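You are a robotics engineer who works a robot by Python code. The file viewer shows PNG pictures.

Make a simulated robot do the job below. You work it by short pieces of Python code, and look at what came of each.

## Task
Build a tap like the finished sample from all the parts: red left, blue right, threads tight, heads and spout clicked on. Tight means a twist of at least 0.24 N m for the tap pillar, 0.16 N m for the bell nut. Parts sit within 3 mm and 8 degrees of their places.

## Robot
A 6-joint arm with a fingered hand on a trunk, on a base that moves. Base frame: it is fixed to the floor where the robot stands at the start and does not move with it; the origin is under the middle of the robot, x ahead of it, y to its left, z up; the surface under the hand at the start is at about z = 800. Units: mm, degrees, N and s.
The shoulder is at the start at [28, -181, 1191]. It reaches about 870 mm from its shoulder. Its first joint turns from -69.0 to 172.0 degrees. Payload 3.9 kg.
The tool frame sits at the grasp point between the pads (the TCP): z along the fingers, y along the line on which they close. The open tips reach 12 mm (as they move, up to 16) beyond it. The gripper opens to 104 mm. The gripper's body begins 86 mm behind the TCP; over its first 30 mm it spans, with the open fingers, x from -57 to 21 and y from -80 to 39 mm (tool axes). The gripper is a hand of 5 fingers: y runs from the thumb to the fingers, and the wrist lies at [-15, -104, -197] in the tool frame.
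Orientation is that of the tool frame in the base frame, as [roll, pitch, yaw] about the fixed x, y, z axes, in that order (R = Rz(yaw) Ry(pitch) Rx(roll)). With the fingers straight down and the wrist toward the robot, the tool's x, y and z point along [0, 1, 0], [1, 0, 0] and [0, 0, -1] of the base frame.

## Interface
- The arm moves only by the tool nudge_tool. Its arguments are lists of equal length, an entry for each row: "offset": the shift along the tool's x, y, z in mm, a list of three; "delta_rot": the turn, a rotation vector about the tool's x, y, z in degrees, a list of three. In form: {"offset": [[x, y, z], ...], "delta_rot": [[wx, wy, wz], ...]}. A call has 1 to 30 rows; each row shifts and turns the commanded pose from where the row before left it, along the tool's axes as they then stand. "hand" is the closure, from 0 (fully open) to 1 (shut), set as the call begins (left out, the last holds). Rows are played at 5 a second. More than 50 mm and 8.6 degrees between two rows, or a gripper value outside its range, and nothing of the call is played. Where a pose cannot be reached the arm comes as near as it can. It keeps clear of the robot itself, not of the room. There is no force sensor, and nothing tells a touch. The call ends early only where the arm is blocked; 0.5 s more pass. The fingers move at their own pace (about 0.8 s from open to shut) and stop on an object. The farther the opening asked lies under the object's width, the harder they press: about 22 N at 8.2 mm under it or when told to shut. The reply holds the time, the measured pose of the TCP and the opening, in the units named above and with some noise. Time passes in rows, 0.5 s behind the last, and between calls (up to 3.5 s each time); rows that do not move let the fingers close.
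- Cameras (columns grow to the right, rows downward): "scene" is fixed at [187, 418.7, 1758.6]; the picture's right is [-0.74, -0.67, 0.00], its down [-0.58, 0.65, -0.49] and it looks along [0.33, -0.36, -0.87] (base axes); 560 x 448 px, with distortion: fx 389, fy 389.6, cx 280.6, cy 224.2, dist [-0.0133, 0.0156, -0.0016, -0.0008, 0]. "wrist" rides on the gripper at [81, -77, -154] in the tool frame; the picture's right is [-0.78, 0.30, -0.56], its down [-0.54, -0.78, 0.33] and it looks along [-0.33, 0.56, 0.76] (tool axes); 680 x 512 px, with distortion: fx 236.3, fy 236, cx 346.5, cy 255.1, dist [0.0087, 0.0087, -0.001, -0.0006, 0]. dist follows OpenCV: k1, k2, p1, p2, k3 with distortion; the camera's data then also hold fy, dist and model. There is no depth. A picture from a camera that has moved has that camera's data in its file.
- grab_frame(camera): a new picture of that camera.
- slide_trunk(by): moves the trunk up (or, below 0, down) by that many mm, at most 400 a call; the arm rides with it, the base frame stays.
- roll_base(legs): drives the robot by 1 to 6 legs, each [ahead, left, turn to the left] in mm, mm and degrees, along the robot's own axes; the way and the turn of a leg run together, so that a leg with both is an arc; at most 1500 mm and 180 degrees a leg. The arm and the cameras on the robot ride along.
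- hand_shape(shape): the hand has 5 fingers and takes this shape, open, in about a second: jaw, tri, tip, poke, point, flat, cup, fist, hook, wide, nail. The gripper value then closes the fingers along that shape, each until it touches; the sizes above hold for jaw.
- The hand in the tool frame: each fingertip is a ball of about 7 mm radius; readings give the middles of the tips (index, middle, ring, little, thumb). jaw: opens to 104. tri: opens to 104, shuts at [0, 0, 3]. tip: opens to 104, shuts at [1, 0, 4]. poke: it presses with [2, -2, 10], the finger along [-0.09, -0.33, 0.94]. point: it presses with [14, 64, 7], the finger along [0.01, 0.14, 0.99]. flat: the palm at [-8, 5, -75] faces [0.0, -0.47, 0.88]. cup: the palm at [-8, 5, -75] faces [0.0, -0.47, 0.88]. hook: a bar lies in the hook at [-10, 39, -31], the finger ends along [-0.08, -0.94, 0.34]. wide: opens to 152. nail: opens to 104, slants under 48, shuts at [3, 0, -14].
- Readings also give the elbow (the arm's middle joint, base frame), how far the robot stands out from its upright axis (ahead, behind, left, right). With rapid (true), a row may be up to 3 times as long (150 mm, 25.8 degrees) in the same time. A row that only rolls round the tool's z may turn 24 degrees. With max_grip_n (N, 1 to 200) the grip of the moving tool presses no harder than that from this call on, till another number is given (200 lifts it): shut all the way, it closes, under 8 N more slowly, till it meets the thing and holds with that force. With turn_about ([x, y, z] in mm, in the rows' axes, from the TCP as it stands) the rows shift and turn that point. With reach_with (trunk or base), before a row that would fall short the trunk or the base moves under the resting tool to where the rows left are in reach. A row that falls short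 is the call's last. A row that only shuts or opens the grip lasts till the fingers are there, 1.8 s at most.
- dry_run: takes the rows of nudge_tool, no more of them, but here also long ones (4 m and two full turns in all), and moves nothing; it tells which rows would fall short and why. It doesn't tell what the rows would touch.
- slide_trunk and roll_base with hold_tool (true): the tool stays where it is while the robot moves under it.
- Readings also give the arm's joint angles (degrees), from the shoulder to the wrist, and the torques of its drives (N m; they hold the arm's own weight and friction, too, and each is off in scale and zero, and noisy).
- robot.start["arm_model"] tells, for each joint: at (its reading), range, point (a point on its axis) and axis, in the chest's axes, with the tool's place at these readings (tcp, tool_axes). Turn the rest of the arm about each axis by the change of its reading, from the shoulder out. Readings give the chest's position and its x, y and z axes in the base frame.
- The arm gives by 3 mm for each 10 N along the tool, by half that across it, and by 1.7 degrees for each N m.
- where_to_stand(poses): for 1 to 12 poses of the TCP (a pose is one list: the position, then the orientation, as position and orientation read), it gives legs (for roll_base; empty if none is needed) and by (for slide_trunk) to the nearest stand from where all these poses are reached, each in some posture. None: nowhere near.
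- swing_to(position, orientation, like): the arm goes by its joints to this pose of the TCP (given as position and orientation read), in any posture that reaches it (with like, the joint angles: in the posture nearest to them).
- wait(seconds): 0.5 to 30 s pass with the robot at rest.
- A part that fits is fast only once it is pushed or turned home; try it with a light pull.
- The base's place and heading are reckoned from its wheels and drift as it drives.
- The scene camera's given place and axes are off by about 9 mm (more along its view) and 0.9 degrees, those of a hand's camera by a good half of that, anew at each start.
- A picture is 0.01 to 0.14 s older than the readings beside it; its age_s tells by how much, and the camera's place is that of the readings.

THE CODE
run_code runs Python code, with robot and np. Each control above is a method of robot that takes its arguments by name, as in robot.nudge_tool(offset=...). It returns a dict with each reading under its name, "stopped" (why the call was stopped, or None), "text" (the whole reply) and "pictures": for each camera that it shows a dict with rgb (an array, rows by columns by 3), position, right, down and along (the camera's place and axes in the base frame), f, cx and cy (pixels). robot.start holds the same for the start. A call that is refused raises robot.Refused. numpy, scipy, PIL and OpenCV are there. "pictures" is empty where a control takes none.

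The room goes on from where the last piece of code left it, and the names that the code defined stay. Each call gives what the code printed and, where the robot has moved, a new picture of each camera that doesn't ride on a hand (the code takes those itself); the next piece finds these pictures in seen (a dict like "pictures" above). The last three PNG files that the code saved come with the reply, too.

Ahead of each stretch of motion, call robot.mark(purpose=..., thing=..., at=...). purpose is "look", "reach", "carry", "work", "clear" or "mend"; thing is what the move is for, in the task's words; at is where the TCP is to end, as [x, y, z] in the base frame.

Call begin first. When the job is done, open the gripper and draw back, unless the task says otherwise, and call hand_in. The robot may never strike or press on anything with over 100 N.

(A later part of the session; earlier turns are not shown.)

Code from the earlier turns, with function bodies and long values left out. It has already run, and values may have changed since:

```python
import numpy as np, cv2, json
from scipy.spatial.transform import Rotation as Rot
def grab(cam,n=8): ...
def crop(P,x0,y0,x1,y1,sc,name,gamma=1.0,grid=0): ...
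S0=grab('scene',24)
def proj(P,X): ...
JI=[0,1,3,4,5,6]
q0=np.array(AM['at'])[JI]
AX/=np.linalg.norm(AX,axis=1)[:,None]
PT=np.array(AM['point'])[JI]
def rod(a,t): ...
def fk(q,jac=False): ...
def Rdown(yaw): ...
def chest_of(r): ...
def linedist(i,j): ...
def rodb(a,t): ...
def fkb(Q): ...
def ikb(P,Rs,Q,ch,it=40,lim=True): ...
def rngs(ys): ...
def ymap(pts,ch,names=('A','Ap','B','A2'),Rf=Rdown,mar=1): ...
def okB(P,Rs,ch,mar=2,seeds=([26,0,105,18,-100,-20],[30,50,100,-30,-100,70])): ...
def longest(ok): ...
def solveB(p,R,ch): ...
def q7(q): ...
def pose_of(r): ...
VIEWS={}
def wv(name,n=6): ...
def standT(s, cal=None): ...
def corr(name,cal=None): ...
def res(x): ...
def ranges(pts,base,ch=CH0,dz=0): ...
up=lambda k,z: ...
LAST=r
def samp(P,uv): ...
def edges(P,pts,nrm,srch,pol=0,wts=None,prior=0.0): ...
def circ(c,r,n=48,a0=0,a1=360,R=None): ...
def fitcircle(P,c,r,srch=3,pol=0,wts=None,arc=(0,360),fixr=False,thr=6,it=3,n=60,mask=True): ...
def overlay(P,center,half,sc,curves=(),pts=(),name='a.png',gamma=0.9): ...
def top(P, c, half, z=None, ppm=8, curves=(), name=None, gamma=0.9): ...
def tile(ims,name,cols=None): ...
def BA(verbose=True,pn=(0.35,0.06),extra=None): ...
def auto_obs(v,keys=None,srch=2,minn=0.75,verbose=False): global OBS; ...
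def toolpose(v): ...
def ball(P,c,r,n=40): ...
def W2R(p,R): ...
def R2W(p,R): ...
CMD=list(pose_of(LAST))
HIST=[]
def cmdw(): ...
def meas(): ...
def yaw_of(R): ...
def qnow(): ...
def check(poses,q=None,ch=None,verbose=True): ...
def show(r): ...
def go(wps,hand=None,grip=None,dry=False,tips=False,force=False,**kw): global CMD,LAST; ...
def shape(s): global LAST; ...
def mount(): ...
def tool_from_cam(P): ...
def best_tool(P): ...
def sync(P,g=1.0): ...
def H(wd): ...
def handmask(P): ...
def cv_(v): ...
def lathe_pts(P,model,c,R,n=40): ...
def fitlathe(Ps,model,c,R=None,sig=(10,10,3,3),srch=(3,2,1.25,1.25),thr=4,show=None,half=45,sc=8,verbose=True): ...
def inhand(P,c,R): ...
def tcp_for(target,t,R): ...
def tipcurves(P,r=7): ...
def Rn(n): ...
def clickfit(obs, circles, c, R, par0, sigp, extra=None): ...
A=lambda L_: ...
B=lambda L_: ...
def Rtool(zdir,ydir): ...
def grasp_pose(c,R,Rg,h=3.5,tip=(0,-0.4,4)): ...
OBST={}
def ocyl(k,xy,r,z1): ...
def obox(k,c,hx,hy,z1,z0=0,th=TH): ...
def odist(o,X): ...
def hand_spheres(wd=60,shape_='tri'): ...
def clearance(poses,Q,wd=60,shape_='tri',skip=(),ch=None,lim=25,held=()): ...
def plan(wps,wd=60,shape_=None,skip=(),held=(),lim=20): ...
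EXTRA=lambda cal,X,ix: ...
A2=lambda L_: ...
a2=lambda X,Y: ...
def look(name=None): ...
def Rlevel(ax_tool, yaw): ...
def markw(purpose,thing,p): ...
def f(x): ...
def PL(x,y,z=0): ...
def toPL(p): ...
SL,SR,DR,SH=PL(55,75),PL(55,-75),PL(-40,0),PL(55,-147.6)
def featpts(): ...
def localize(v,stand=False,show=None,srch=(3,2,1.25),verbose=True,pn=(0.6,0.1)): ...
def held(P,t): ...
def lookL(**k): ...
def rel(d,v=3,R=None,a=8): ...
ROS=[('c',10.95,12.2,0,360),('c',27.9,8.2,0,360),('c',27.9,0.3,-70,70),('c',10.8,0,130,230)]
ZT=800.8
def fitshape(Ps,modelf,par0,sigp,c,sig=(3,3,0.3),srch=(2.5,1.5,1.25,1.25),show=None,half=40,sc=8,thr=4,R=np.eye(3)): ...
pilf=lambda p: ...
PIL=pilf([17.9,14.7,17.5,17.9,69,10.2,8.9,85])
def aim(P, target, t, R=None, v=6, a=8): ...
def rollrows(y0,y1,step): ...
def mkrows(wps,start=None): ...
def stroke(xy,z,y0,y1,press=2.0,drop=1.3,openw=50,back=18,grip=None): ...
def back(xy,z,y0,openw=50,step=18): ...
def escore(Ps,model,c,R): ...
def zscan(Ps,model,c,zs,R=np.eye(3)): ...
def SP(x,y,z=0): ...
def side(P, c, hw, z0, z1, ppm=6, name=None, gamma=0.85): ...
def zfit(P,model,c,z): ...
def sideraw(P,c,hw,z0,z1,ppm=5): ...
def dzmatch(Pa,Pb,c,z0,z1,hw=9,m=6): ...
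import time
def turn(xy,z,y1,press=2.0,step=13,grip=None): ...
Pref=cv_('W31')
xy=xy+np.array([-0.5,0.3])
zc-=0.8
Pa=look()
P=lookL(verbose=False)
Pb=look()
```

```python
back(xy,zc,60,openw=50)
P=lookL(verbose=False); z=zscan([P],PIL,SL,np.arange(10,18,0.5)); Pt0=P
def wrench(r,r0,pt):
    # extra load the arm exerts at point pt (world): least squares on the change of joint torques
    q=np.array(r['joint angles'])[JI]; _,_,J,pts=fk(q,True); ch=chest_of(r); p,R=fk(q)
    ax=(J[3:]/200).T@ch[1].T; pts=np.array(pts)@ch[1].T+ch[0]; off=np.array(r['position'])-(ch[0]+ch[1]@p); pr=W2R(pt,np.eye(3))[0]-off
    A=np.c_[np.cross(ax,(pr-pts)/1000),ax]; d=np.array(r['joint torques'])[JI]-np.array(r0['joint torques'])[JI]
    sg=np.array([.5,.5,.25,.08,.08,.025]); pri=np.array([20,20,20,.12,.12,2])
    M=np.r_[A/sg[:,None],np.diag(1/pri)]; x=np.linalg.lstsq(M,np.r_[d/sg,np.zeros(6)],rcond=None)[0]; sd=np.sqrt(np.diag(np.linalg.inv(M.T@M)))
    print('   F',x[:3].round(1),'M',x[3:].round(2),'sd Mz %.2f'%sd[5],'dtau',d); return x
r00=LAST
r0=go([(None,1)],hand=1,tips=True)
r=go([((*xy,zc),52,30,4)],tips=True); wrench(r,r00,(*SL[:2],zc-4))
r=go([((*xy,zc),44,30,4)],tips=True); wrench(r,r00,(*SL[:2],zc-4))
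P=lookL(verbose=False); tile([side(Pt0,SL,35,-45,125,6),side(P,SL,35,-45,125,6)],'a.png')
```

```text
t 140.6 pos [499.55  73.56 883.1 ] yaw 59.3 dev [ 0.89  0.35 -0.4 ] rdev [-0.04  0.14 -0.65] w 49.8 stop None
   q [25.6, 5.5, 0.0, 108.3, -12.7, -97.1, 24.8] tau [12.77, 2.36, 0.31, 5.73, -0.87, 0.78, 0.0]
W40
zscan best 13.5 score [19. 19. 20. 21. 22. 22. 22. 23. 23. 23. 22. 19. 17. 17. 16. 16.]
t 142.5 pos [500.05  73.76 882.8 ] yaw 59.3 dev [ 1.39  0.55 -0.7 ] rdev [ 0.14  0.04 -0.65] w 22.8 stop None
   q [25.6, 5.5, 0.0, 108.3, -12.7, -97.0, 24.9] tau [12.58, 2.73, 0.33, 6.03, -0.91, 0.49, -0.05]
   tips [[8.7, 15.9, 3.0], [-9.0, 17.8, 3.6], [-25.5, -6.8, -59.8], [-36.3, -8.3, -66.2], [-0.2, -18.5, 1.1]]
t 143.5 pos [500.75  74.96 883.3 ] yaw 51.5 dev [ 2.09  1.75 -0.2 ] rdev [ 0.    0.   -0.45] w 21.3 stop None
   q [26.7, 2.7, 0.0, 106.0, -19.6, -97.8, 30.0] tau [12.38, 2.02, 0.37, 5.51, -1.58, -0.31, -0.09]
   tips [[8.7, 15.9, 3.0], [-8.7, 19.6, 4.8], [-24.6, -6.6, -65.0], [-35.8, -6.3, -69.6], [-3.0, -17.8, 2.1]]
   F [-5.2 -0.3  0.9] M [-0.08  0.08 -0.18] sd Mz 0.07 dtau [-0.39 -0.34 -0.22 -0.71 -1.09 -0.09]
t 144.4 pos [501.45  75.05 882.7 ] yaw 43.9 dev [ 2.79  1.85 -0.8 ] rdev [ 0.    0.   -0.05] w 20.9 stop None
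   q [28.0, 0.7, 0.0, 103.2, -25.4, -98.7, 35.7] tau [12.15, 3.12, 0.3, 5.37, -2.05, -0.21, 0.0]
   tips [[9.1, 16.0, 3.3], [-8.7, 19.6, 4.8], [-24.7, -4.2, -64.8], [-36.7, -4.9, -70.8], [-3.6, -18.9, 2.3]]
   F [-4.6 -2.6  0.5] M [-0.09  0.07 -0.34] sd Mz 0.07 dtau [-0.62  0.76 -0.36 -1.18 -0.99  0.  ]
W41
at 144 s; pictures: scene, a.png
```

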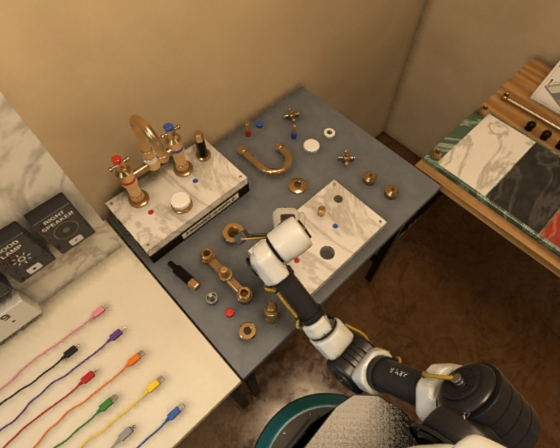

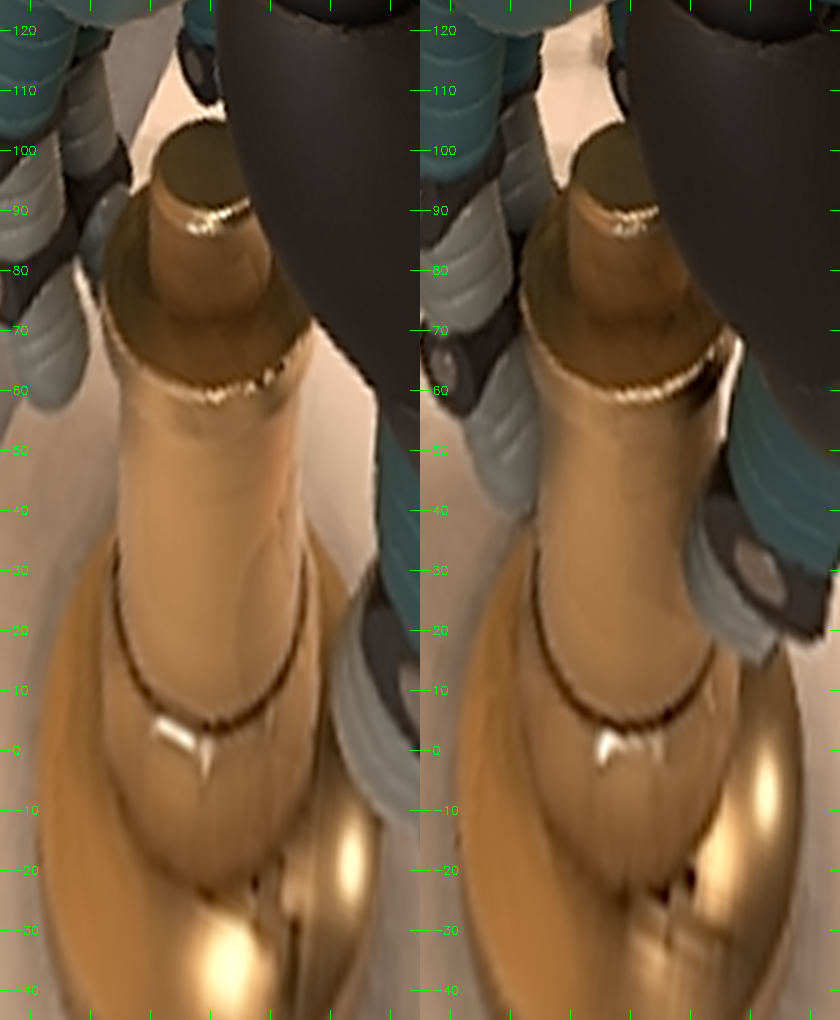

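```python
def unwrap(P,c,r,z0,z1,ppd=4,ppm=12,a0=0,a1=360):
    a=np.radians(np.arange(a0,a1,1/ppd)); z=z1-np.arange(int((z1-z0)*ppm))/ppm
    X=np.array(c)+np.stack([r*np.cos(a)[None]+0*z[:,None],r*np.sin(a)[None]+0*z[:,None],z[:,None]+0*a[None]],-1)
    uv=proj(P,X.reshape(-1,3)).reshape(len(z),len(a),2).astype(np.float32)
    im=cv2.remap(P['rgb'].astype(np.float32),uv[...,0],uv[...,1],cv2.INTER_CUBIC); im=np.ascontiguousarray(np.clip((im-20)*1.5,0,255).astype(np.uint8))
    for d in range(a0,a1,10): cv2.line(im,((d-a0)*ppd,0),((d-a0)*ppd,10),(0,255,0),1); cv2.putText(im,str(d),((d-a0)*ppd-8,22),0,0.35,(0,255,0),1)
    return im
az=lambda P,c: np.degrees(np.arctan2(*(P['position'][:2]-c[:2])[::-1]))
print(az(Pt0,SL),az(P,SL))
tile([unwrap(Pp,SL,17.8,8,33,6,12,10,180) for Pp in (Pt0,P)],'a.png',1)
for i,(c_,m_,r_) in enumerate(HIST): print(i,r_['time_s'],r_['width'],r_['joint angles'],r_['joint torques'])
```

```text
102.10101791526185 86.11503824267213
0 14.4 78.9 [50.9, 14.2, 0.0, 80.4, 13.8, -90.3, -2.1] [18.01, 3.47, 0.32, 6.3, -0.65, 0.83, -0.03]
1 16.5 78.9 [52.3, 7.3, 0.0, 54.8, -21.6, -76.7, 45.9] [18.83, 2.31, 0.25, 6.78, -1.28, 0.48, -0.07]
2 18.2 66.5 [51.2, 6.7, 0.0, 48.0, -22.8, -69.8, 49.3] [18.73, 2.35, 0.25, 6.66, -1.34, 0.51, 0.0]
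3 19.1 66.5 [51.1, 6.9, 0.0, 47.4, -22.7, -69.2, 49.5] [18.95, 3.3, 0.3, 6.45, -1.22, 0.6, -0.01]
4 20.2 66.8 [51.5, 6.9, 0.0, 46.1, -23.1, -68.2, 49.9] [17.32, 2.0, 0.34, 5.32, -0.88, 0.46, 0.01]
5 21.8 46.4 [51.1, 6.9, 0.0, 47.0, -23.0, -68.6, 49.7] [16.64, 2.04, 0.26, 5.6, -0.71, 0.16, -0.05]
6 24.2 45.4 [50.2, 7.8, 0.0, 61.7, -18.2, -79.6, 39.8] [19.69, 3.44, 0.24, 6.68, -1.28, 0.69, -0.03]
7 26.0 15.0 [28.4, 9.8, 0.0, 112.3, -2.2, -101.7, 17.6] [13.7, 3.91, 0.32, 5.1, -0.67, 0.64, 0.01]
8 28.8 66.4 [47.5, 28.9, 0.0, 53.8, 72.4, -72.1, -3.1] [16.98, 7.0, 0.31, 6.56, 0.27, 0.5, -0.05]
9 30.1 66.4 [45.8, 25.0, 0.0, 51.9, 72.1, -68.3, -5.2] [16.97, 6.28, 0.33, 6.62, 0.3, 0.47, -0.04]
10 32.1 46.8 [45.8, 25.0, 0.0, 51.9, 72.1, -68.3, -5.2] [17.48, 6.71, 0.33, 6.59, 0.47, 0.4, -0.07]
11 33.2 46.6 [45.9, 26.0, 0.0, 53.4, 72.3, -69.4, -3.8] [18.08, 7.51, 0.28, 6.9, 0.42, 0.42, -0.01]
12 35.9 46.4 [26.3, 13.8, 0.0, 114.2, 7.5, -99.9, 12.7] [13.66, 4.87, 0.29, 5.45, -0.71, 0.74, -0.07]
13 37.1 46.4 [22.6, 14.3, 0.0, 109.8, 8.7, -93.1, 13.3] [12.67, 4.22, 0.25, 5.86, -0.88, 0.89, -0.05]
14 38.4 46.5 [21.5, 14.2, 0.0, 109.4, 8.5, -91.6, 13.3] [12.52, 4.6, 0.36, 6.11, -0.8, 0.78, -0.02]
15 39.7 45.5 [20.5, 14.0, 0.0, 108.5, 8.2, -89.7, 13.2] [11.98, 4.19, 0.3, 6.57, -0.89, 0.73, -0.02]
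16 43.0 69.8 [30.9, 18.0, 0.0, 102.0, 6.0, -93.8, 19.1] [13.7, 5.95, 0.24, 5.9, -0.78, 0.82, 0.01]
17 46.3 57.3 [56.0, 32.3, 0.0, 48.1, 11.1, -67.8, 14.0] [17.27, 8.48, 0.31, 6.44, -0.87, 0.68, -0.02]
18 47.6 57.3 [54.6, 30.8, 0.0, 41.3, 10.6, -59.8, 14.1] [17.32, 8.52, 0.25, 6.8, -0.9, 0.68, 0.0]
19 50.1 21.2 [54.8, 30.8, 0.0, 40.9, 10.5, -59.6, 14.0] [17.75, 7.81, 0.34, 6.93, -0.94, 0.87, -0.01]
20 54.8 19.8 [38.4, 31.9, 0.0, 96.3, 67.3, -106.6, -44.1] [16.07, 7.21, 0.26, 5.05, -0.05, 0.56, -0.06]
21 55.8 19.8 [36.3, 31.4, 0.0, 95.6, 66.2, -104.7, -46.1] [14.89, 7.32, 0.32, 5.71, 0.0, 0.72, -0.04]
22 57.2 19.4 [35.7, 31.2, 0.0, 94.5, 65.6, -103.7, -47.5] [15.25, 7.91, 0.28, 5.25, -0.07, 0.61, -0.05]
23 58.1 19.4 [35.3, 31.0, 0.0, 94.5, 65.3, -103.2, -47.8] [11.31, 5.62, 0.26, 3.18, -0.13, 0.03, -0.09]
24 62.1 19.1 [35.4, -3.4, 0.0, 89.7, -42.3, -107.9, 61.3] [13.53, -1.35, 0.32, 3.76, -0.25, 0.19, 0.02]
25 65.8 50.3 [39.8, 29.2, 0.0, 88.2, 67.6, -110.6, -60.3] [15.37, 6.5, 0.3, 4.89, 0.01, 0.45, 0.02]
26 71.5 20.0 [37.3, -3.9, 0.0, 85.7, -44.2, -111.0, 69.9] [14.77, -1.24, 0.28, 4.83, -0.78, -0.18, -0.07]
27 75.2 49.7 [40.0, 28.8, 0.0, 87.5, 67.0, -110.9, -60.9] [15.88, 6.33, 0.25, 4.91, 0.02, 0.42, 0.01]
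28 81.1 20.3 [37.3, -3.9, 0.0, 85.1, -44.3, -110.9, 70.1] [15.62, -1.06, 0.32, 4.76, -0.42, 0.21, 0.01]
29 84.8 50.0 [39.7, 29.1, 0.0, 87.8, 67.2, -110.6, -60.8] [15.87, 6.39, 0.37, 4.91, 0.01, 0.36, 0.02]
30 89.5 19.5 [37.3, -3.8, 0.0, 85.2, -44.1, -110.8, 70.6] [14.52, -1.29, 0.27, 4.25, -0.32, -0.02, -0.01]
31 93.2 45.9 [40.0, 29.0, 0.0, 87.3, 67.3, -110.9, -60.7] [15.25, 6.68, 0.27, 4.96, 0.01, 0.44, 0.02]
32 97.8 19.5 [37.4, -3.6, 0.0, 85.1, -43.6, -111.1, 70.3] [12.93, 1.33, 0.28, 4.2, -1.19, -0.61, -0.13]
33 101.5 45.8 [39.5, 29.1, 0.0, 88.0, 67.2, -110.2, -60.6] [15.4, 6.67, 0.26, 4.88, 0.01, 0.48, 0.02]
34 105.9 19.0 [37.1, -3.8, 0.0, 85.4, -44.0, -110.6, 70.4] [13.89, -0.72, 0.33, 4.22, -0.81, -0.33, -0.09]
35 109.6 46.4 [39.7, 28.9, 0.0, 87.7, 66.7, -110.4, -60.7] [15.27, 6.54, 0.26, 4.91, -0.01, 0.47, 0.01]
36 114.0 20.1 [37.2, -3.8, 0.0, 84.9, -44.0, -111.0, 70.5] [15.78, -1.11, 0.31, 5.19, -1.13, -0.13, -0.05]
37 117.5 46.4 [39.2, 29.2, 0.0, 88.0, 67.4, -110.0, -60.5] [15.71, 6.45, 0.28, 5.08, 0.03, 0.37, 0.0]
38 122.0 20.6 [37.3, -3.8, 0.0, 84.7, -44.0, -111.1, 70.8] [14.09, -0.6, 0.28, 4.82, -0.74, -0.51, -0.17]
39 125.8 46.0 [39.3, 29.0, 0.0, 87.7, 67.1, -109.9, -60.7] [15.3, 6.62, 0.26, 4.9, 0.0, 0.47, 0.01]
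40 130.2 19.0 [36.9, -3.9, 0.0, 85.0, -44.3, -110.7, 70.7] [14.17, -1.08, 0.28, 4.85, -1.18, -0.92, -0.17]
41 133.8 46.8 [39.0, 29.1, 0.0, 87.9, 67.2, -109.6, -60.7] [15.35, 6.82, 0.29, 5.02, -0.02, 0.31, 0.01]
42 138.0 12.1 [35.4, -4.1, 0.0, 86.3, -45.2, -109.9, 70.9] [22.73, -6.11, 0.28, 6.54, 0.75, 2.88, 0.4]
43 140.6 49.8 [25.6, 5.5, 0.0, 108.3, -12.7, -97.1, 24.8] [12.77, 2.36, 0.31, 5.73, -0.87, 0.78, 0.0]
44 142.5 22.8 [25.6, 5.5, 0.0, 108.3, -12.7, -97.0, 24.9] [12.58, 2.73, 0.33, 6.03, -0.91, 0.49, -0.05]
45 143.5 21.3 [26.7, 2.7, 0.0, 106.0, -19.6, -97.8, 30.0] [12.38, 2.02, 0.37, 5.51, -1.58, -0.31, -0.09]
46 144.4 20.9 [28.0, 0.7, 0.0, 103.2, -25.4, -98.7, 35.7] [12.15, 3.12, 0.3, 5.37, -2.05, -0.21, 0.0]
at 144 s; pictures: a.png
```

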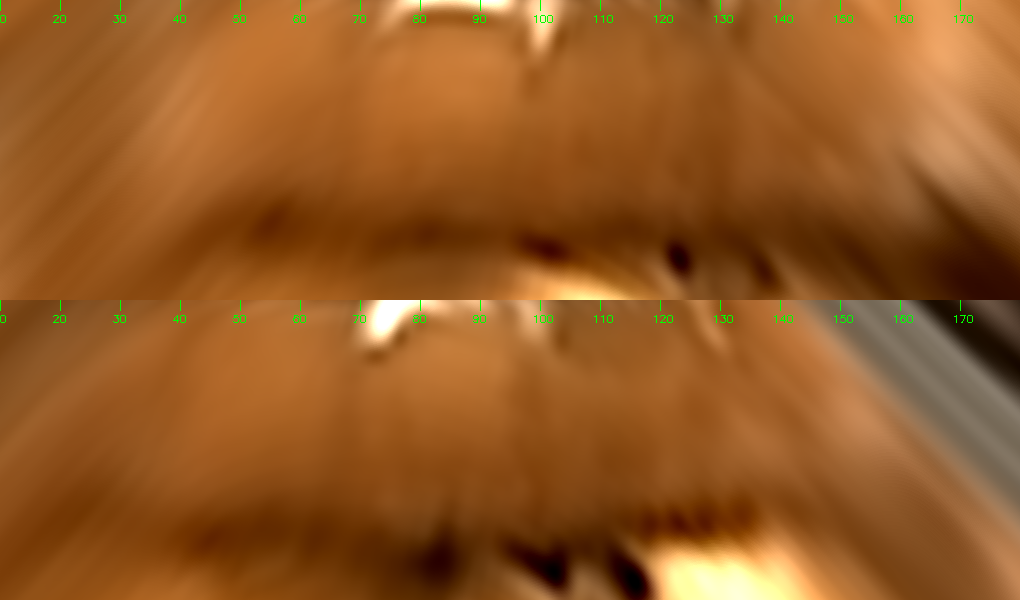

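```python
def greg(r):
    q=np.array(r['joint angles'])[JI]; g=chest_of(r)[1].T@np.array([0,0,9.81]); R=np.eye(3);t=np.zeros(3);ax=[];pt=[];Rs=[]
    for i in range(6):
        ax.append(R@AX[i]);pt.append((R@PT[i]+t)/1000); Ri=rod(AX[i],np.radians(q[i]-q0[i])); t=t+R@(PT[i]-Ri@PT[i]); R=R@Ri; Rs.append(R)
    Y=np.zeros((6,30))
    for j in range(6):
        for i in range(j,6):
            Y[j,4*i]=ax[j]@np.cross(pt[i]-pt[j],g)
            for k in range(3): Y[j,4*i+1+k]=ax[j]@np.cross(Rs[i][:,k],g)
        Y[j,24+j]=1
    return Y
FREE=[HIST[i][2] for i in (0,1,2,3,7,8,9,16,17,18,25,27,29,31,33,35,37,39,41,43)]+[robot.start,VIEWS['W1']['read'],VIEWS['W2']['read']]
TSG=np.array([.35,.35,.15,.06,.06,.02])
def fitgrav():
    global GP
    A=np.concatenate([greg(r)/TSG[:,None] for r in FREE]); b=np.concatenate([np.array(r['joint torques'])[JI]/TSG for r in FREE])
    pri=np.r_[np.tile([2,.3,.3,.3],6),[1,1,.5,.2,.2,.1]]
    GP=np.linalg.lstsq(np.r_[A,np.diag(1/pri)],np.r_[b,np.zeros(30)],rcond=None)[0]; print('grav rms',((A@GP-b).reshape(-1,6)*TSG).std(0))
fitgrav()
def wrench(r,pt=None,mt=0.1,verbose=True):
    q=np.array(r['joint angles'])[JI]; _,_,J,pts=fk(q,True); ch=chest_of(r); p,R=fk(q)
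    ax=(J[3:]/200).T@ch[1].T; pts=np.array(pts)@ch[1].T+ch[0]; off=np.array(r['position'])-(ch[0]+ch[1]@p)
    pr=(np.array(r['position'])-[0,0,4] if pt is None else W2R(pt,np.eye(3))[0])-off
    A=np.c_[np.cross(ax,(pr-pts)/1000),ax]; d=np.array(r['joint torques'])[JI]-greg(r)@GP
    sg=TSG*1.3; pri=np.array([20,20,20,mt,mt,2])
    M=np.r_[A/sg[:,None],np.diag(1/pri)]; x=np.linalg.lstsq(M,np.r_[d/sg,np.zeros(6)],rcond=None)[0]; sd=np.sqrt(np.diag(np.linalg.inv(M.T@M)))
    if verbose: print('   F',x[:3].round(1),'M',x[3:].round(2),'sd Mz %.2f'%sd[5],'dtau',d)
    return x
for i in (4,6,12,20,21,22,23,24,26,28,30,32,34,36,38,40,42,44,45,46): print(i,end='');wrench(HIST[i][2])
```

```text
grav rms [0.3  0.4  0.21 0.06 0.06 0.02]
4   F [ 1.2 -0.2 -3.8] M [-0.05  0.02 -0.04] sd Mz 0.06 dtau [-1.74 -0.81 -1.37  0.36 -0.07  0.01]
6   F [ 0.1 -0.5  0.8] M [0.02 0.03 0.04] sd Mz 0.06 dtau [ 1.01  0.51  0.16 -0.12  0.07 -0.03]
12   F [-0.4 -0.4  1. ] M [0.04 0.03 0.1 ] sd Mz 0.06 dtau [ 0.72  0.89  0.22  0.   -0.02 -0.07]
20   F [-0.  -0.6  1.9] M [0.01 0.03 0.1 ] sd Mz 0.06 dtau [ 1.32  0.18  0.29  0.01 -0.   -0.06]
21   F [0.1 0.1 1.9] M [-0.04 -0.05  0.03] sd Mz 0.06 dtau [ 0.31  0.2   0.79  0.06  0.18 -0.04]
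22   F [ 0.2 -0.6  1.3] M [0.03 0.   0.06] sd Mz 0.06 dtau [ 0.68  0.72  0.24 -0.02  0.08 -0.05]
23   F [-0.1  0.8 -7.3] M [-0.01  0.02  0.08] sd Mz 0.06 dtau [-3.23 -1.55 -1.86 -0.07 -0.5  -0.09]
24   F [ 1.2  2.  -4.8] M [-0.04  0.06 -0.08] sd Mz 0.06 dtau [-1.56 -1.84 -1.65  0.89 -0.21  0.02]
26   F [-1.2  2.7 -1.2] M [-0.03  0.03 -0.05] sd Mz 0.06 dtau [-0.69 -1.59 -0.58  0.38 -0.49 -0.07]
28   F [ 1.1  2.8 -1.7] M [ 0.03  0.05 -0.06] sd Mz 0.06 dtau [ 0.13 -1.4  -0.67  0.75 -0.09  0.01]
30   F [ 0.4  2.8 -3.4] M [ 0.01  0.05 -0.09] sd Mz 0.06 dtau [-0.97 -1.66 -1.18  0.85 -0.33 -0.01]
32   F [-3.6 -1.7 -3.7] M [ 0.01  0.03 -0.05] sd Mz 0.06 dtau [-2.57  0.9  -1.23 -0.02 -0.91 -0.13]
34   F [-1.7  1.3 -3. ] M [-0.04  0.06 -0.07] sd Mz 0.06 dtau [-1.56 -1.1  -1.22  0.36 -0.64 -0.09]
36   F [-1.3  2.4  0.6] M [-0.06  0.06 -0.07] sd Mz 0.06 dtau [ 0.3  -1.47 -0.26  0.04 -0.43 -0.05]
38   F [-2.8  2.3 -1.7] M [0.03 0.01 0.02] sd Mz 0.06 dtau [-1.41 -0.97 -0.63  0.43 -0.8  -0.17]
40   F [-4.7  2.7 -0.4] M [-0.05  0.05 -0.09] sd Mz 0.06 dtau [-1.25 -1.42 -0.61 -0.   -1.22 -0.17]
42   F [14.  11.2  4.5] M [-0.04  0.11 -0.01] sd Mz 0.06 dtau [ 7.57 -6.38  1.08  1.93  2.57  0.4 ]
44   F [-1.9  0.5  1. ] M [ 0.02 -0.03  0.05] sd Mz 0.06 dtau [-0.52  0.29  0.45 -0.02 -0.23 -0.05]
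45   F [-5.  -0.6  0.6] M [-0.04  0.03 -0.14] sd Mz 0.06 dtau [-0.95  0.16 -0.05 -0.64 -1.   -0.09]
46   F [-4.1 -3.3 -0.2] M [-0.02 -0.   -0.26] sd Mz 0.06 dtau [-1.47  1.68 -0.18 -1.06 -0.86  0.  ]
at 144 s; pictures: none, as the robot has not moved
```

```python
r=go([((*xy,zc),36,30,4)],tips=True); wrench(r,(*SL[:2],zc-4))
P2=lookL(verbose=False); tile([unwrap(Pp,SL,17.8,8,33,6,12,10,180) for Pp in (Pt0,P,P2)],'a.png',1); crop(P2,280,240,410,350,6,'b.png');
```

```text
t 145.2 pos [503.45  75.15 883.4 ] yaw 36.2 dev [ 4.79  1.94 -0.1 ] rdev [-0.08 -0.06  0.25] w 20.4 stop None
   q [29.5, -1.0, 0.0, 100.2, -30.7, -100.1, 41.7] tau [12.55, 3.5, 0.27, 5.45, -2.79, -0.92, -0.02]
   tips [[9.1, 14.4, 3.2], [-7.7, 20.2, 3.9], [-24.7, -4.2, -64.8], [-36.7, -4.9, -70.8], [0.1, -18.3, 3.2]]
   F [-7.4 -4.4  0.9] M [-0.04  0.05 -0.43] sd Mz 0.06 dtau [-1.38  2.42 -0.08 -1.75 -1.52 -0.02]
W42
at 145 s; pictures: scene, a.png, b.png
```

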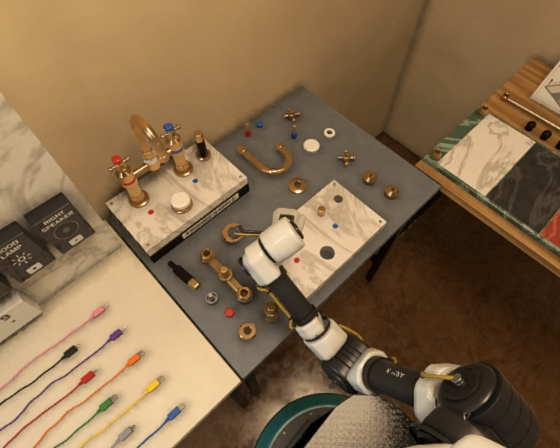

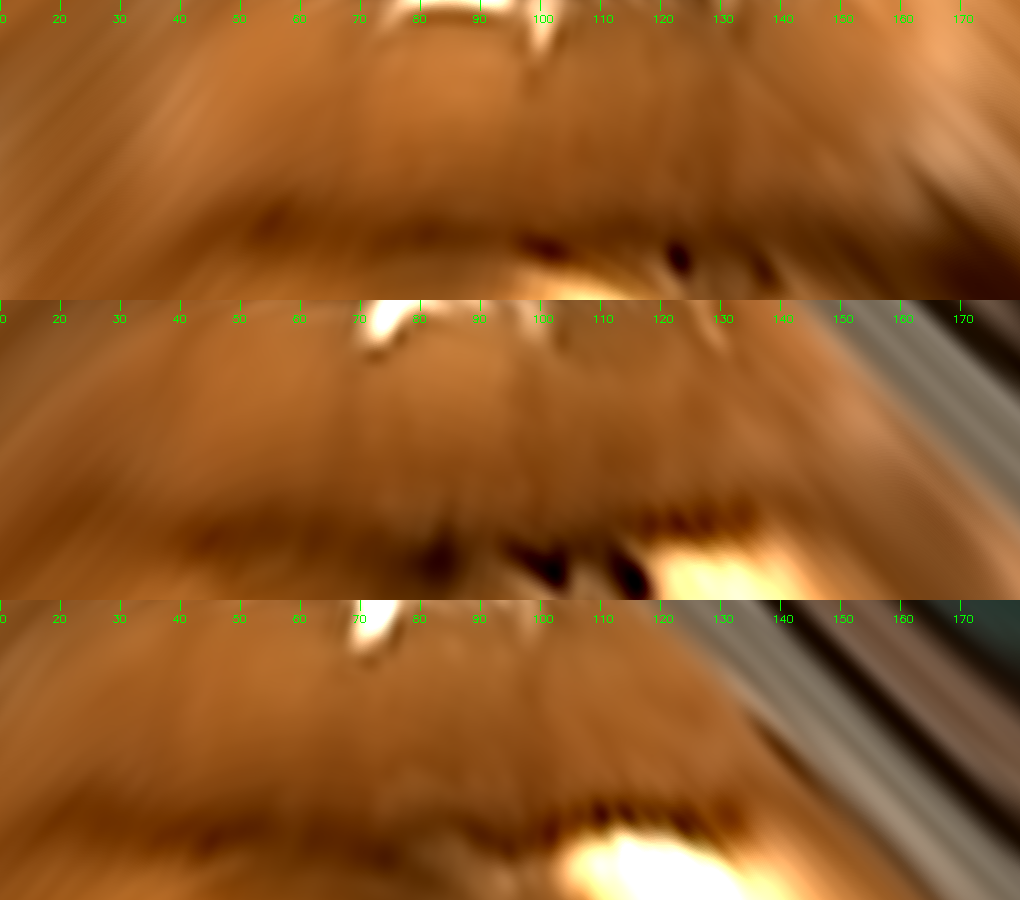

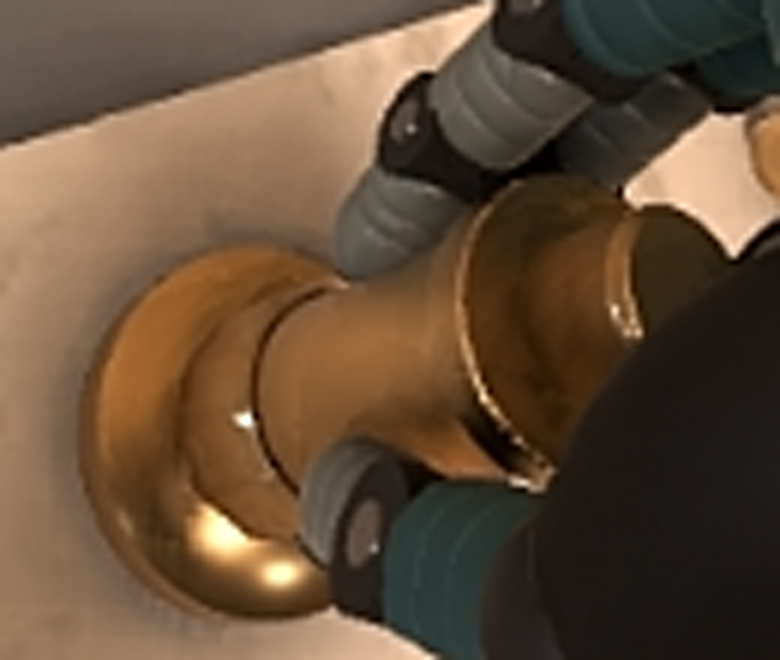

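```python
ocyl('pilL',SL,18,929); del OBST['studL']
cR2=np.array([613.3,-118.0,ZT])
Rg=Rdown(42)@Rot.from_rotvec(np.radians([-1.3,0,0])).as_matrix()   # thumb a little lower
print('thumb/finger dz',(Rg@[0,-34,3.1])[2],(Rg@[0,30,4.1])[2])
pg=tcp_for(cR2+[0,0,7],np.array([0,-0.5,3.7]),Rg); print(pg)
wps=[(None,1),((*xy,zc+4),38,30,8),((*xy,950),42,22),((560,-30,945),42,35),(pg+[-5,10,75],Rg,35),(pg+[0,0,35],Rg,20)]
plan(wps+[(pg,Rg)],66,skip=('table','ros2'))
markw('clear','tap pillar',(*xy,950)); go(wps[:3],hand=H(66))
markw('reach','base ring for the right pillar',pg); go(wps[3:],tips=True)
P=lookL(); c,R=fitlathe([P],ROS,cR2,sig=(3,3,0.3,0.01),show='a.png'); inhand(P,c,R)
```

```text
thumb/finger dz -3.8705714303749352 -3.4183246910396186
[ 613.58 -118.31  811.51]
model q min [  29.    0.   48.  -29. -109.   33.] max [ 49.  22. 106.  -7. -63.  42.] bad []
clear pilL/curl 1@0, pilL/tip 7@6, pilL/fing 8@0, spoutarc/fing 17@17, spoutarc/tip 19@16
18 rows
t 147.6 pos [500.75  73.06 951.7 ] yaw 41.4 dev [ 2.08 -0.15  1.7 ] rdev [ 0.02  0.42 -0.55] w 64.6 stop None
   q [36.5, 0.5, 0.0, 104.7, -28.2, -108.8, 32.5] tau [14.34, 1.8, 0.36, 4.6, -0.89, 0.67, 0.0]
t 150.5 pos [ 611.24 -119.34  844.5 ] yaw 41.2 dev [-2.34 -1.03 -2.01] rdev [-0.12  0.29 -0.75] w 64.7 stop None
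   q [48.3, 21.0, 0.0, 54.8, -8.3, -70.1, 38.5] tau [18.15, 6.15, 0.36, 6.4, -1.28, 0.68, -0.08]
   tips [[9.6, 39.6, 4.1], [-7.9, 39.1, 4.0], [-25.0, -7.3, -55.1], [-36.8, -8.4, -62.4], [0.4, -40.4, 2.9]]
W43
loc W43 [ 0.18  0.64 -0.12 -0.03 -0.    0.01]  rms 0.15 inl 55/58 ['shole', 'eF', 'eR']
fit c [ 613.73 -117.52  800.91] tilt [-0.  0.] sd [0.08 0.16 0.25 0.01 0.01] rms 0.17 inl 72/76
in hand [ 3.86  0.95 44.04] axis [-0.01  0.02 -1.  ] tilt 1.1
at 150 s; pictures: scene, a.png
```

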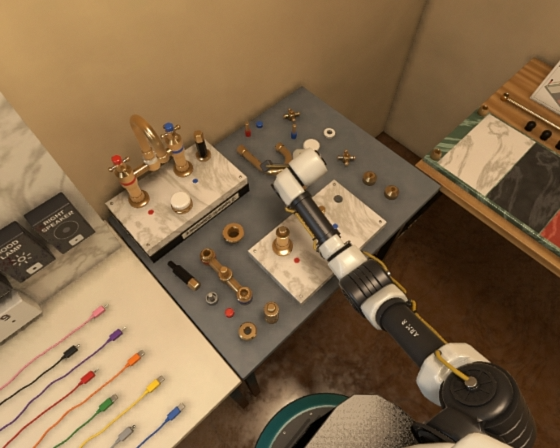

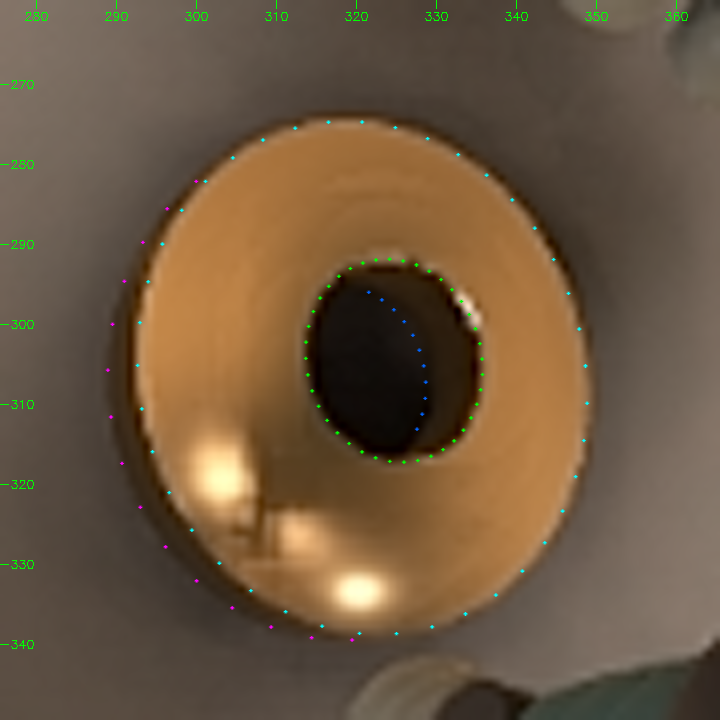

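```python
CMD[1]=rod(np.array([0,0,1.]),np.radians(-0.55))@CMD[1]
cR2=c.copy(); pg=tcp_for(cR2+[0,0,7],np.array([0,-0.5,3.7]),Rg)
r=go([(pg+[0,0,10],Rg,12),(pg+[0,0,-2],Rg,4)],tips=True); wrench(r)
P=lookL(); c,R=fitlathe([P],ROS,held(P,np.array([0,0,11.])),sig=(3,3,2,0.01),show='a.png'); inhand(P,c,R)
```

```text
t 152.0 pos [ 611.84 -118.64  811.4 ] yaw 41.9 dev [-2.17 -0.81  1.78] rdev [-0.05  0.36 -0.05] w 64.7 stop None
   q [48.0, 20.2, 0.0, 49.0, -9.1, -64.1, 39.6] tau [14.46, 5.53, 0.32, 4.33, -0.62, 0.3, -0.15]
   tips [[9.6, 39.6, 4.1], [-7.9, 39.1, 4.0], [-25.0, -7.3, -55.1], [-36.8, -8.4, -62.4], [0.4, -40.4, 2.9]]
   F [ 0.8 -1.2 -6.2] M [ 0.03 -0.    0.14] sd Mz 0.06 dtau [-3.3  -0.71 -2.28  0.55 -0.33 -0.15]
W44
loc W44 [-0.06  0.62  0.02 -0.   -0.05  0.01]  rms 0.19 inl 49/54 ['shole', 'eF']
fit c [ 613.64 -117.85  801.  ] tilt [-0.  0.] sd [0.07 0.22 0.32 0.01 0.01] rms 0.14 inl 75/78
in hand [ 2.16  0.74 11.02] axis [-0.    0.02 -1.  ] tilt 1.1
at 152 s; pictures: scene, a.png
```

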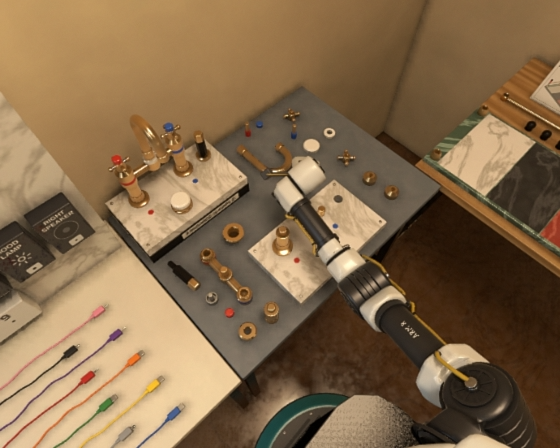

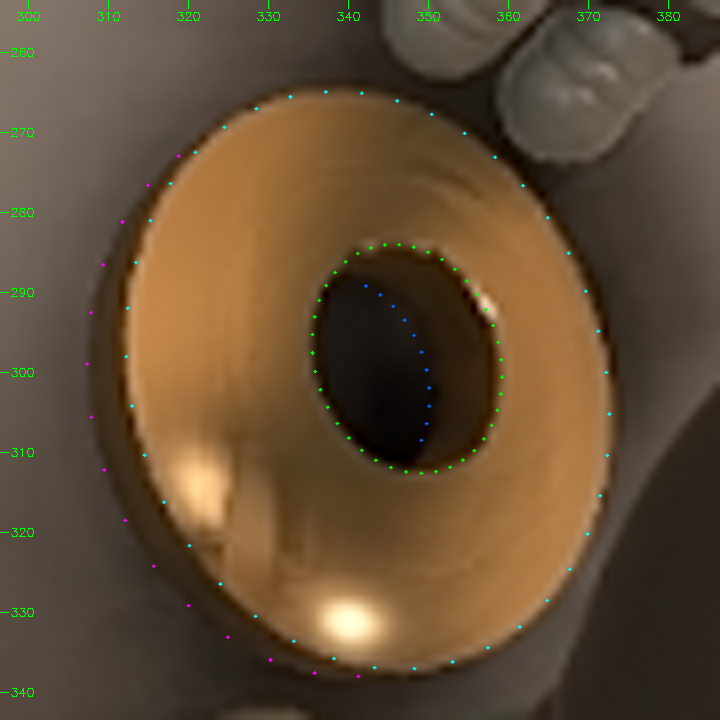

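```python
Rg2=Rdown(42)@Rot.from_rotvec(np.radians([-0.6,0,0])).as_matrix()
r=go([rel([1.2,0.8,-2.5],3,R=Rg2),(None,3)],hand=1,grip=13,tips=True); wrench(r)
P=look(); c,R=fitlathe([P],ROS,held(P,np.array([0,0,10.5])),sig=(3,3,2,2)); t0,_=inhand(P,c,R); a=crop(P,300,245,390,365,5,None,0.8,20)
r=go([rel([0,0,9],3)],grip=8,tips=True); wrench(r)
P=look(); c,R=fitlathe([P],ROS,held(P,t0),sig=(3,3,2,2)); t1,_=inhand(P,c,R); b=crop(P,300,245,390,365,5,None,0.8,20)
tile([a,b],'a.png')
```

```text
t 153.2 pos [ 614.64 -118.85  812.2 ] yaw 41.9 dev [-0.58 -1.82  5.08] rdev [-0.13  0.15 -0.05] w 50.4 stop None
   q [49.1, 20.2, 0.0, 47.2, -8.9, -63.6, 39.2] tau [13.62, 4.19, 0.34, 3.76, -0.3, 0.08, 0.01]
   tips [[9.1, 28.9, 4.3], [-9.1, 29.7, 4.4], [-25.0, -7.3, -55.1], [-36.8, -8.4, -62.4], [-1.6, -38.2, 2.6]]
   F [ 0.9  0.1 -7.8] M [-0.    0.   -0.06] sd Mz 0.06 dtau [-4.28 -1.98 -2.85  0.87 -0.55  0.01]
W45
fit c [ 613.13 -116.16  800.66] tilt [-0.12  0.16] sd [0.15 0.4  0.52 0.48 0.72] rms 0.16 inl 58/59
in hand [ 0.54 -3.05 10.86] axis [ 0.    0.01 -1.  ] tilt 0.7
t 154.5 pos [ 612.64 -118.64  814.1 ] yaw 41.8 dev [-2.57 -1.61 -2.02] rdev [ 0.09  0.35 -0.15] w 46.3 stop None
   q [48.5, 20.3, 0.0, 49.1, -8.6, -65.0, 39.1] tau [18.35, 6.33, 0.31, 6.74, -1.31, 0.73, -0.01]
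   tips [[9.3, 28.0, 4.0], [-9.2, 26.8, 3.9], [-24.5, -6.6, -63.4], [-35.5, -7.6, -67.6], [-1.0, -36.8, 3.0]]
   F [ 0.3 -0.4  0.4] M [-0.02  0.01  0.  ] sd Mz 0.06 dtau [ 0.54  0.13  0.14 -0.14  0.1  -0.01]
W46
fit c [ 610.61 -115.72  802.36] tilt [-1.12  0.15] sd [0.21 0.47 0.59 0.66 0.94] rms 0.16 inl 51/53
in hand [ 0.41 -3.12 11.26] axis [ 0.01 -0.01 -1.  ] tilt 0.7
at 155 s; pictures: scene, a.png
```

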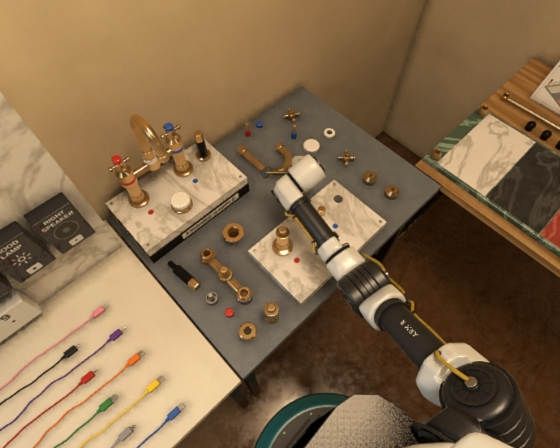

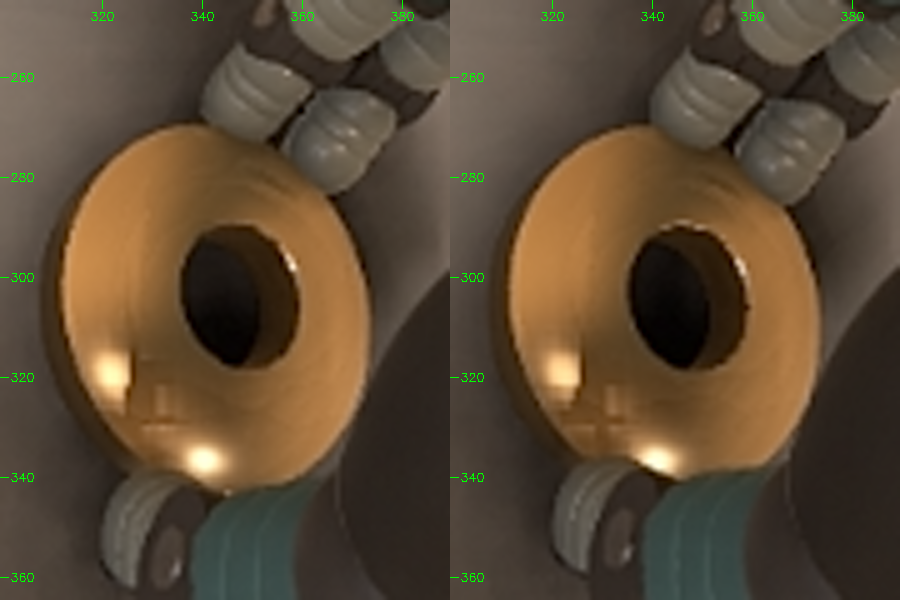

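```python
r=go([rel([0,0,4],1),(None,10)],tips=True); wrench(r)
P=look(); c,R=fitlathe([P],ROS,held(P,t1),sig=(3,3,2,2)); t2,_=inhand(P,c,R); c_=crop(P,300,245,390,365,5,None,0.8,20)
tile([a,b,c_],'a.png')
```

```text
t 158.0 pos [ 612.84 -119.04  818.4 ] yaw 42.0 dev [-2.38 -2.01 -1.72] rdev [0.01 0.28 0.05] w 46.2 stop None
   q [48.7, 20.5, 0.0, 49.6, -8.4, -65.7, 38.8] tau [18.46, 6.58, 0.35, 6.97, -1.28, 0.71, -0.02]
   tips [[9.5, 27.3, 4.2], [-9.2, 26.8, 3.9], [-25.2, -4.6, -66.3], [-36.5, -4.5, -70.2], [0.1, -35.5, 2.6]]
   F [-0.1 -0.1  1. ] M [ 0.01 -0.    0.03] sd Mz 0.06 dtau [ 0.64  0.36  0.37 -0.11  0.08 -0.02]
W47
fit c [ 611.72 -116.73  807.29] tilt [-2.17 -0.27] sd [0.17 0.44 0.61 0.51 0.79] rms 0.16 inl 47/51
in hand [ 0.23 -2.76 11.28] axis [ 0.02 -0.02 -1.  ] tilt 1.7
at 158 s; pictures: scene, a.png
```

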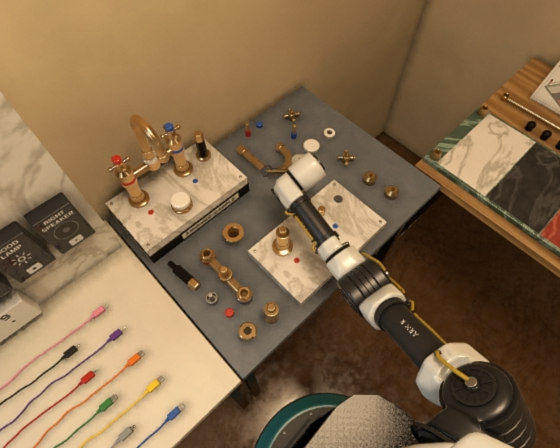

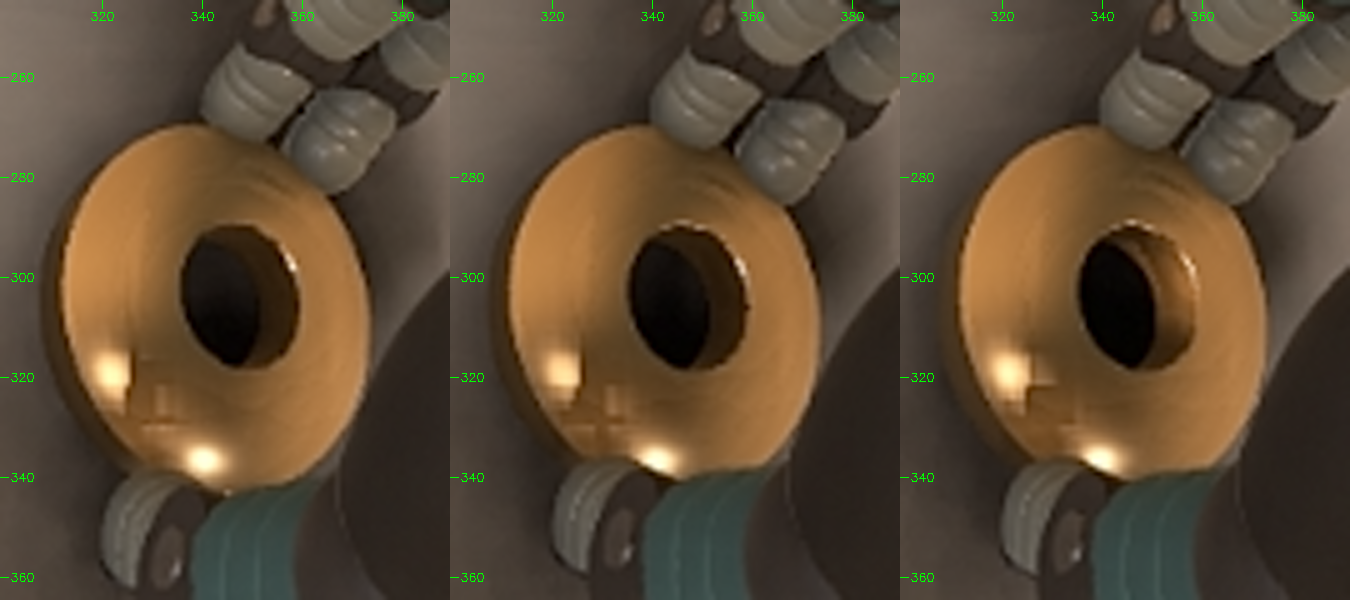

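```python
tH=t2.copy(); RH=P['tw'][1].T@R; aH=RH[:,2]
Rp=Rlevel(aH*[0.7,0.7,1]/np.linalg.norm(aH*[0.7,0.7,1]),48); p0=cmdw()[0]
pt=tcp_for(SR+[0,0,33],tH,Rp)
wps=[(p0+[0,0,8],Rg2,8),(p0+[-5,2,22],Rg2,16),(p0+[-16,5,38],Rg2,21),(p0+[-36,12,53],Rp,27),(pt+[32,-11,4],Rp,28),(pt+[12,-4,3],Rp,22),(pt+[3,-1,1.5],Rp,12),(pt,Rp,5)]
hs=[(28*np.cos(a)*.8,28*np.sin(a)*.8-2,6,6,'HELD') for a in np.linspace(0,6.28,12)]
plan(wps,50,held=hs,skip=('table','ros2'))
markw('carry','base ring for the right pillar',SR+[0,0,12])
r=go(wps,grip=5.5,tips=True)
P=lookL(); c,R=fitlathe([P],ROS,held(P,tH),P['tw'][1]@RH,sig=(2,2,2,3)); t3,_=inhand(P,c,R); print(c-SR)
overlay(P,c,50,9,[circ(SR+[0,0,27.5],9),circ(SR+[0,0,26.5],10.2),circ(c,10.9,R=R),circ(c+R[:,2]*8.2,27.9,R=R)]);
```

```text
model q min [ 22.  21.  50.  -8. -90.  32.] max [ 49.  33. 100.  10. -66.  42.] bad []
clear studR/HELD 8@7, studR/tip 10@6
10 rows
t 160.5 pos [490.64 -79.82 875.1 ] yaw 47.9 dev [-1.58 -0.87  0.08] rdev [-0.01  0.19 -0.04] w 14.0 stop None
   q [22.6, 32.6, 0.0, 100.3, 9.1, -91.0, 42.0] tau [12.61, 10.08, 0.33, 5.07, -1.05, 0.49, -0.05]
   tips [[7.2, 12.3, 4.4], [-8.6, 12.6, 3.7], [-25.9, -7.1, -55.1], [-35.7, -8.8, -61.6], [-0.1, -16.5, 2.7]]
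W48
loc W48 [-0.35  0.67 -0.97 -0.18 -0.04  0.1 ]  rms 0.20 inl 136/140 ['reddot', 'bluedot', 'drain', 'shole', 'eF', 'eR', 'eN', 'sNR']
fit c [488.59 -77.79 863.4 ] tilt [ 4.77 -2.07] sd [0.34 0.81 1.11 0.84 1.79] rms 0.28 inl 12/14
in hand [ 0.62 -1.49 12.12] axis [-0.07  0.01 -1.  ] tilt 3.9
[-1.7  -1.1  32.62]
at 161 s; pictures: scene, a.png
```

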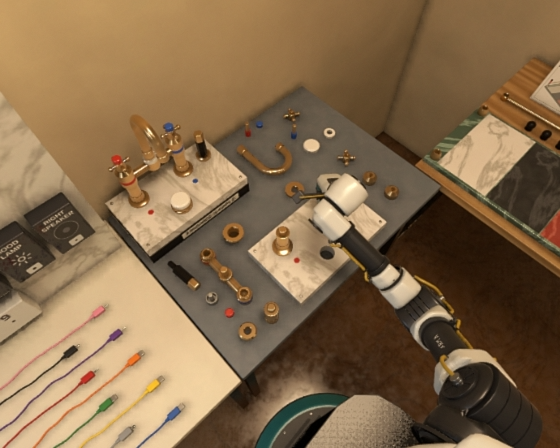

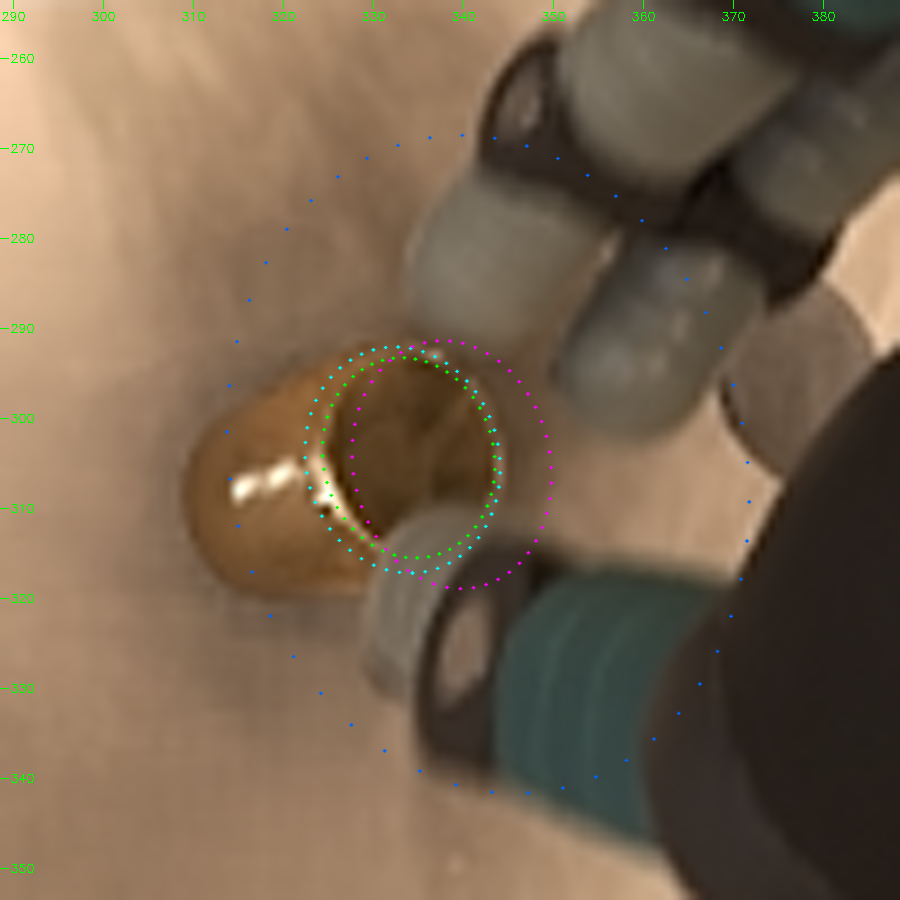

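```python
P=lookL(); S2=grab('scene',8); S2['stand']=-1; VIEWS['S2']=S2
crop(P,0,0,680,512,2,'a.png',0.9,40); tile([crop(S0,240,130,340,230,7,None,0.8,10),crop(S2,240,130,340,230,7,None,0.8,10)],'b.png')
```

```text
W49
loc W49 [-0.32  0.69 -0.95 -0.18 -0.03  0.09]  rms 0.16 inl 131/136 ['reddot', 'bluedot', 'drain', 'shole', 'eF', 'eR', 'eN', 'sNR']
at 161 s; pictures: a.png, b.png
```

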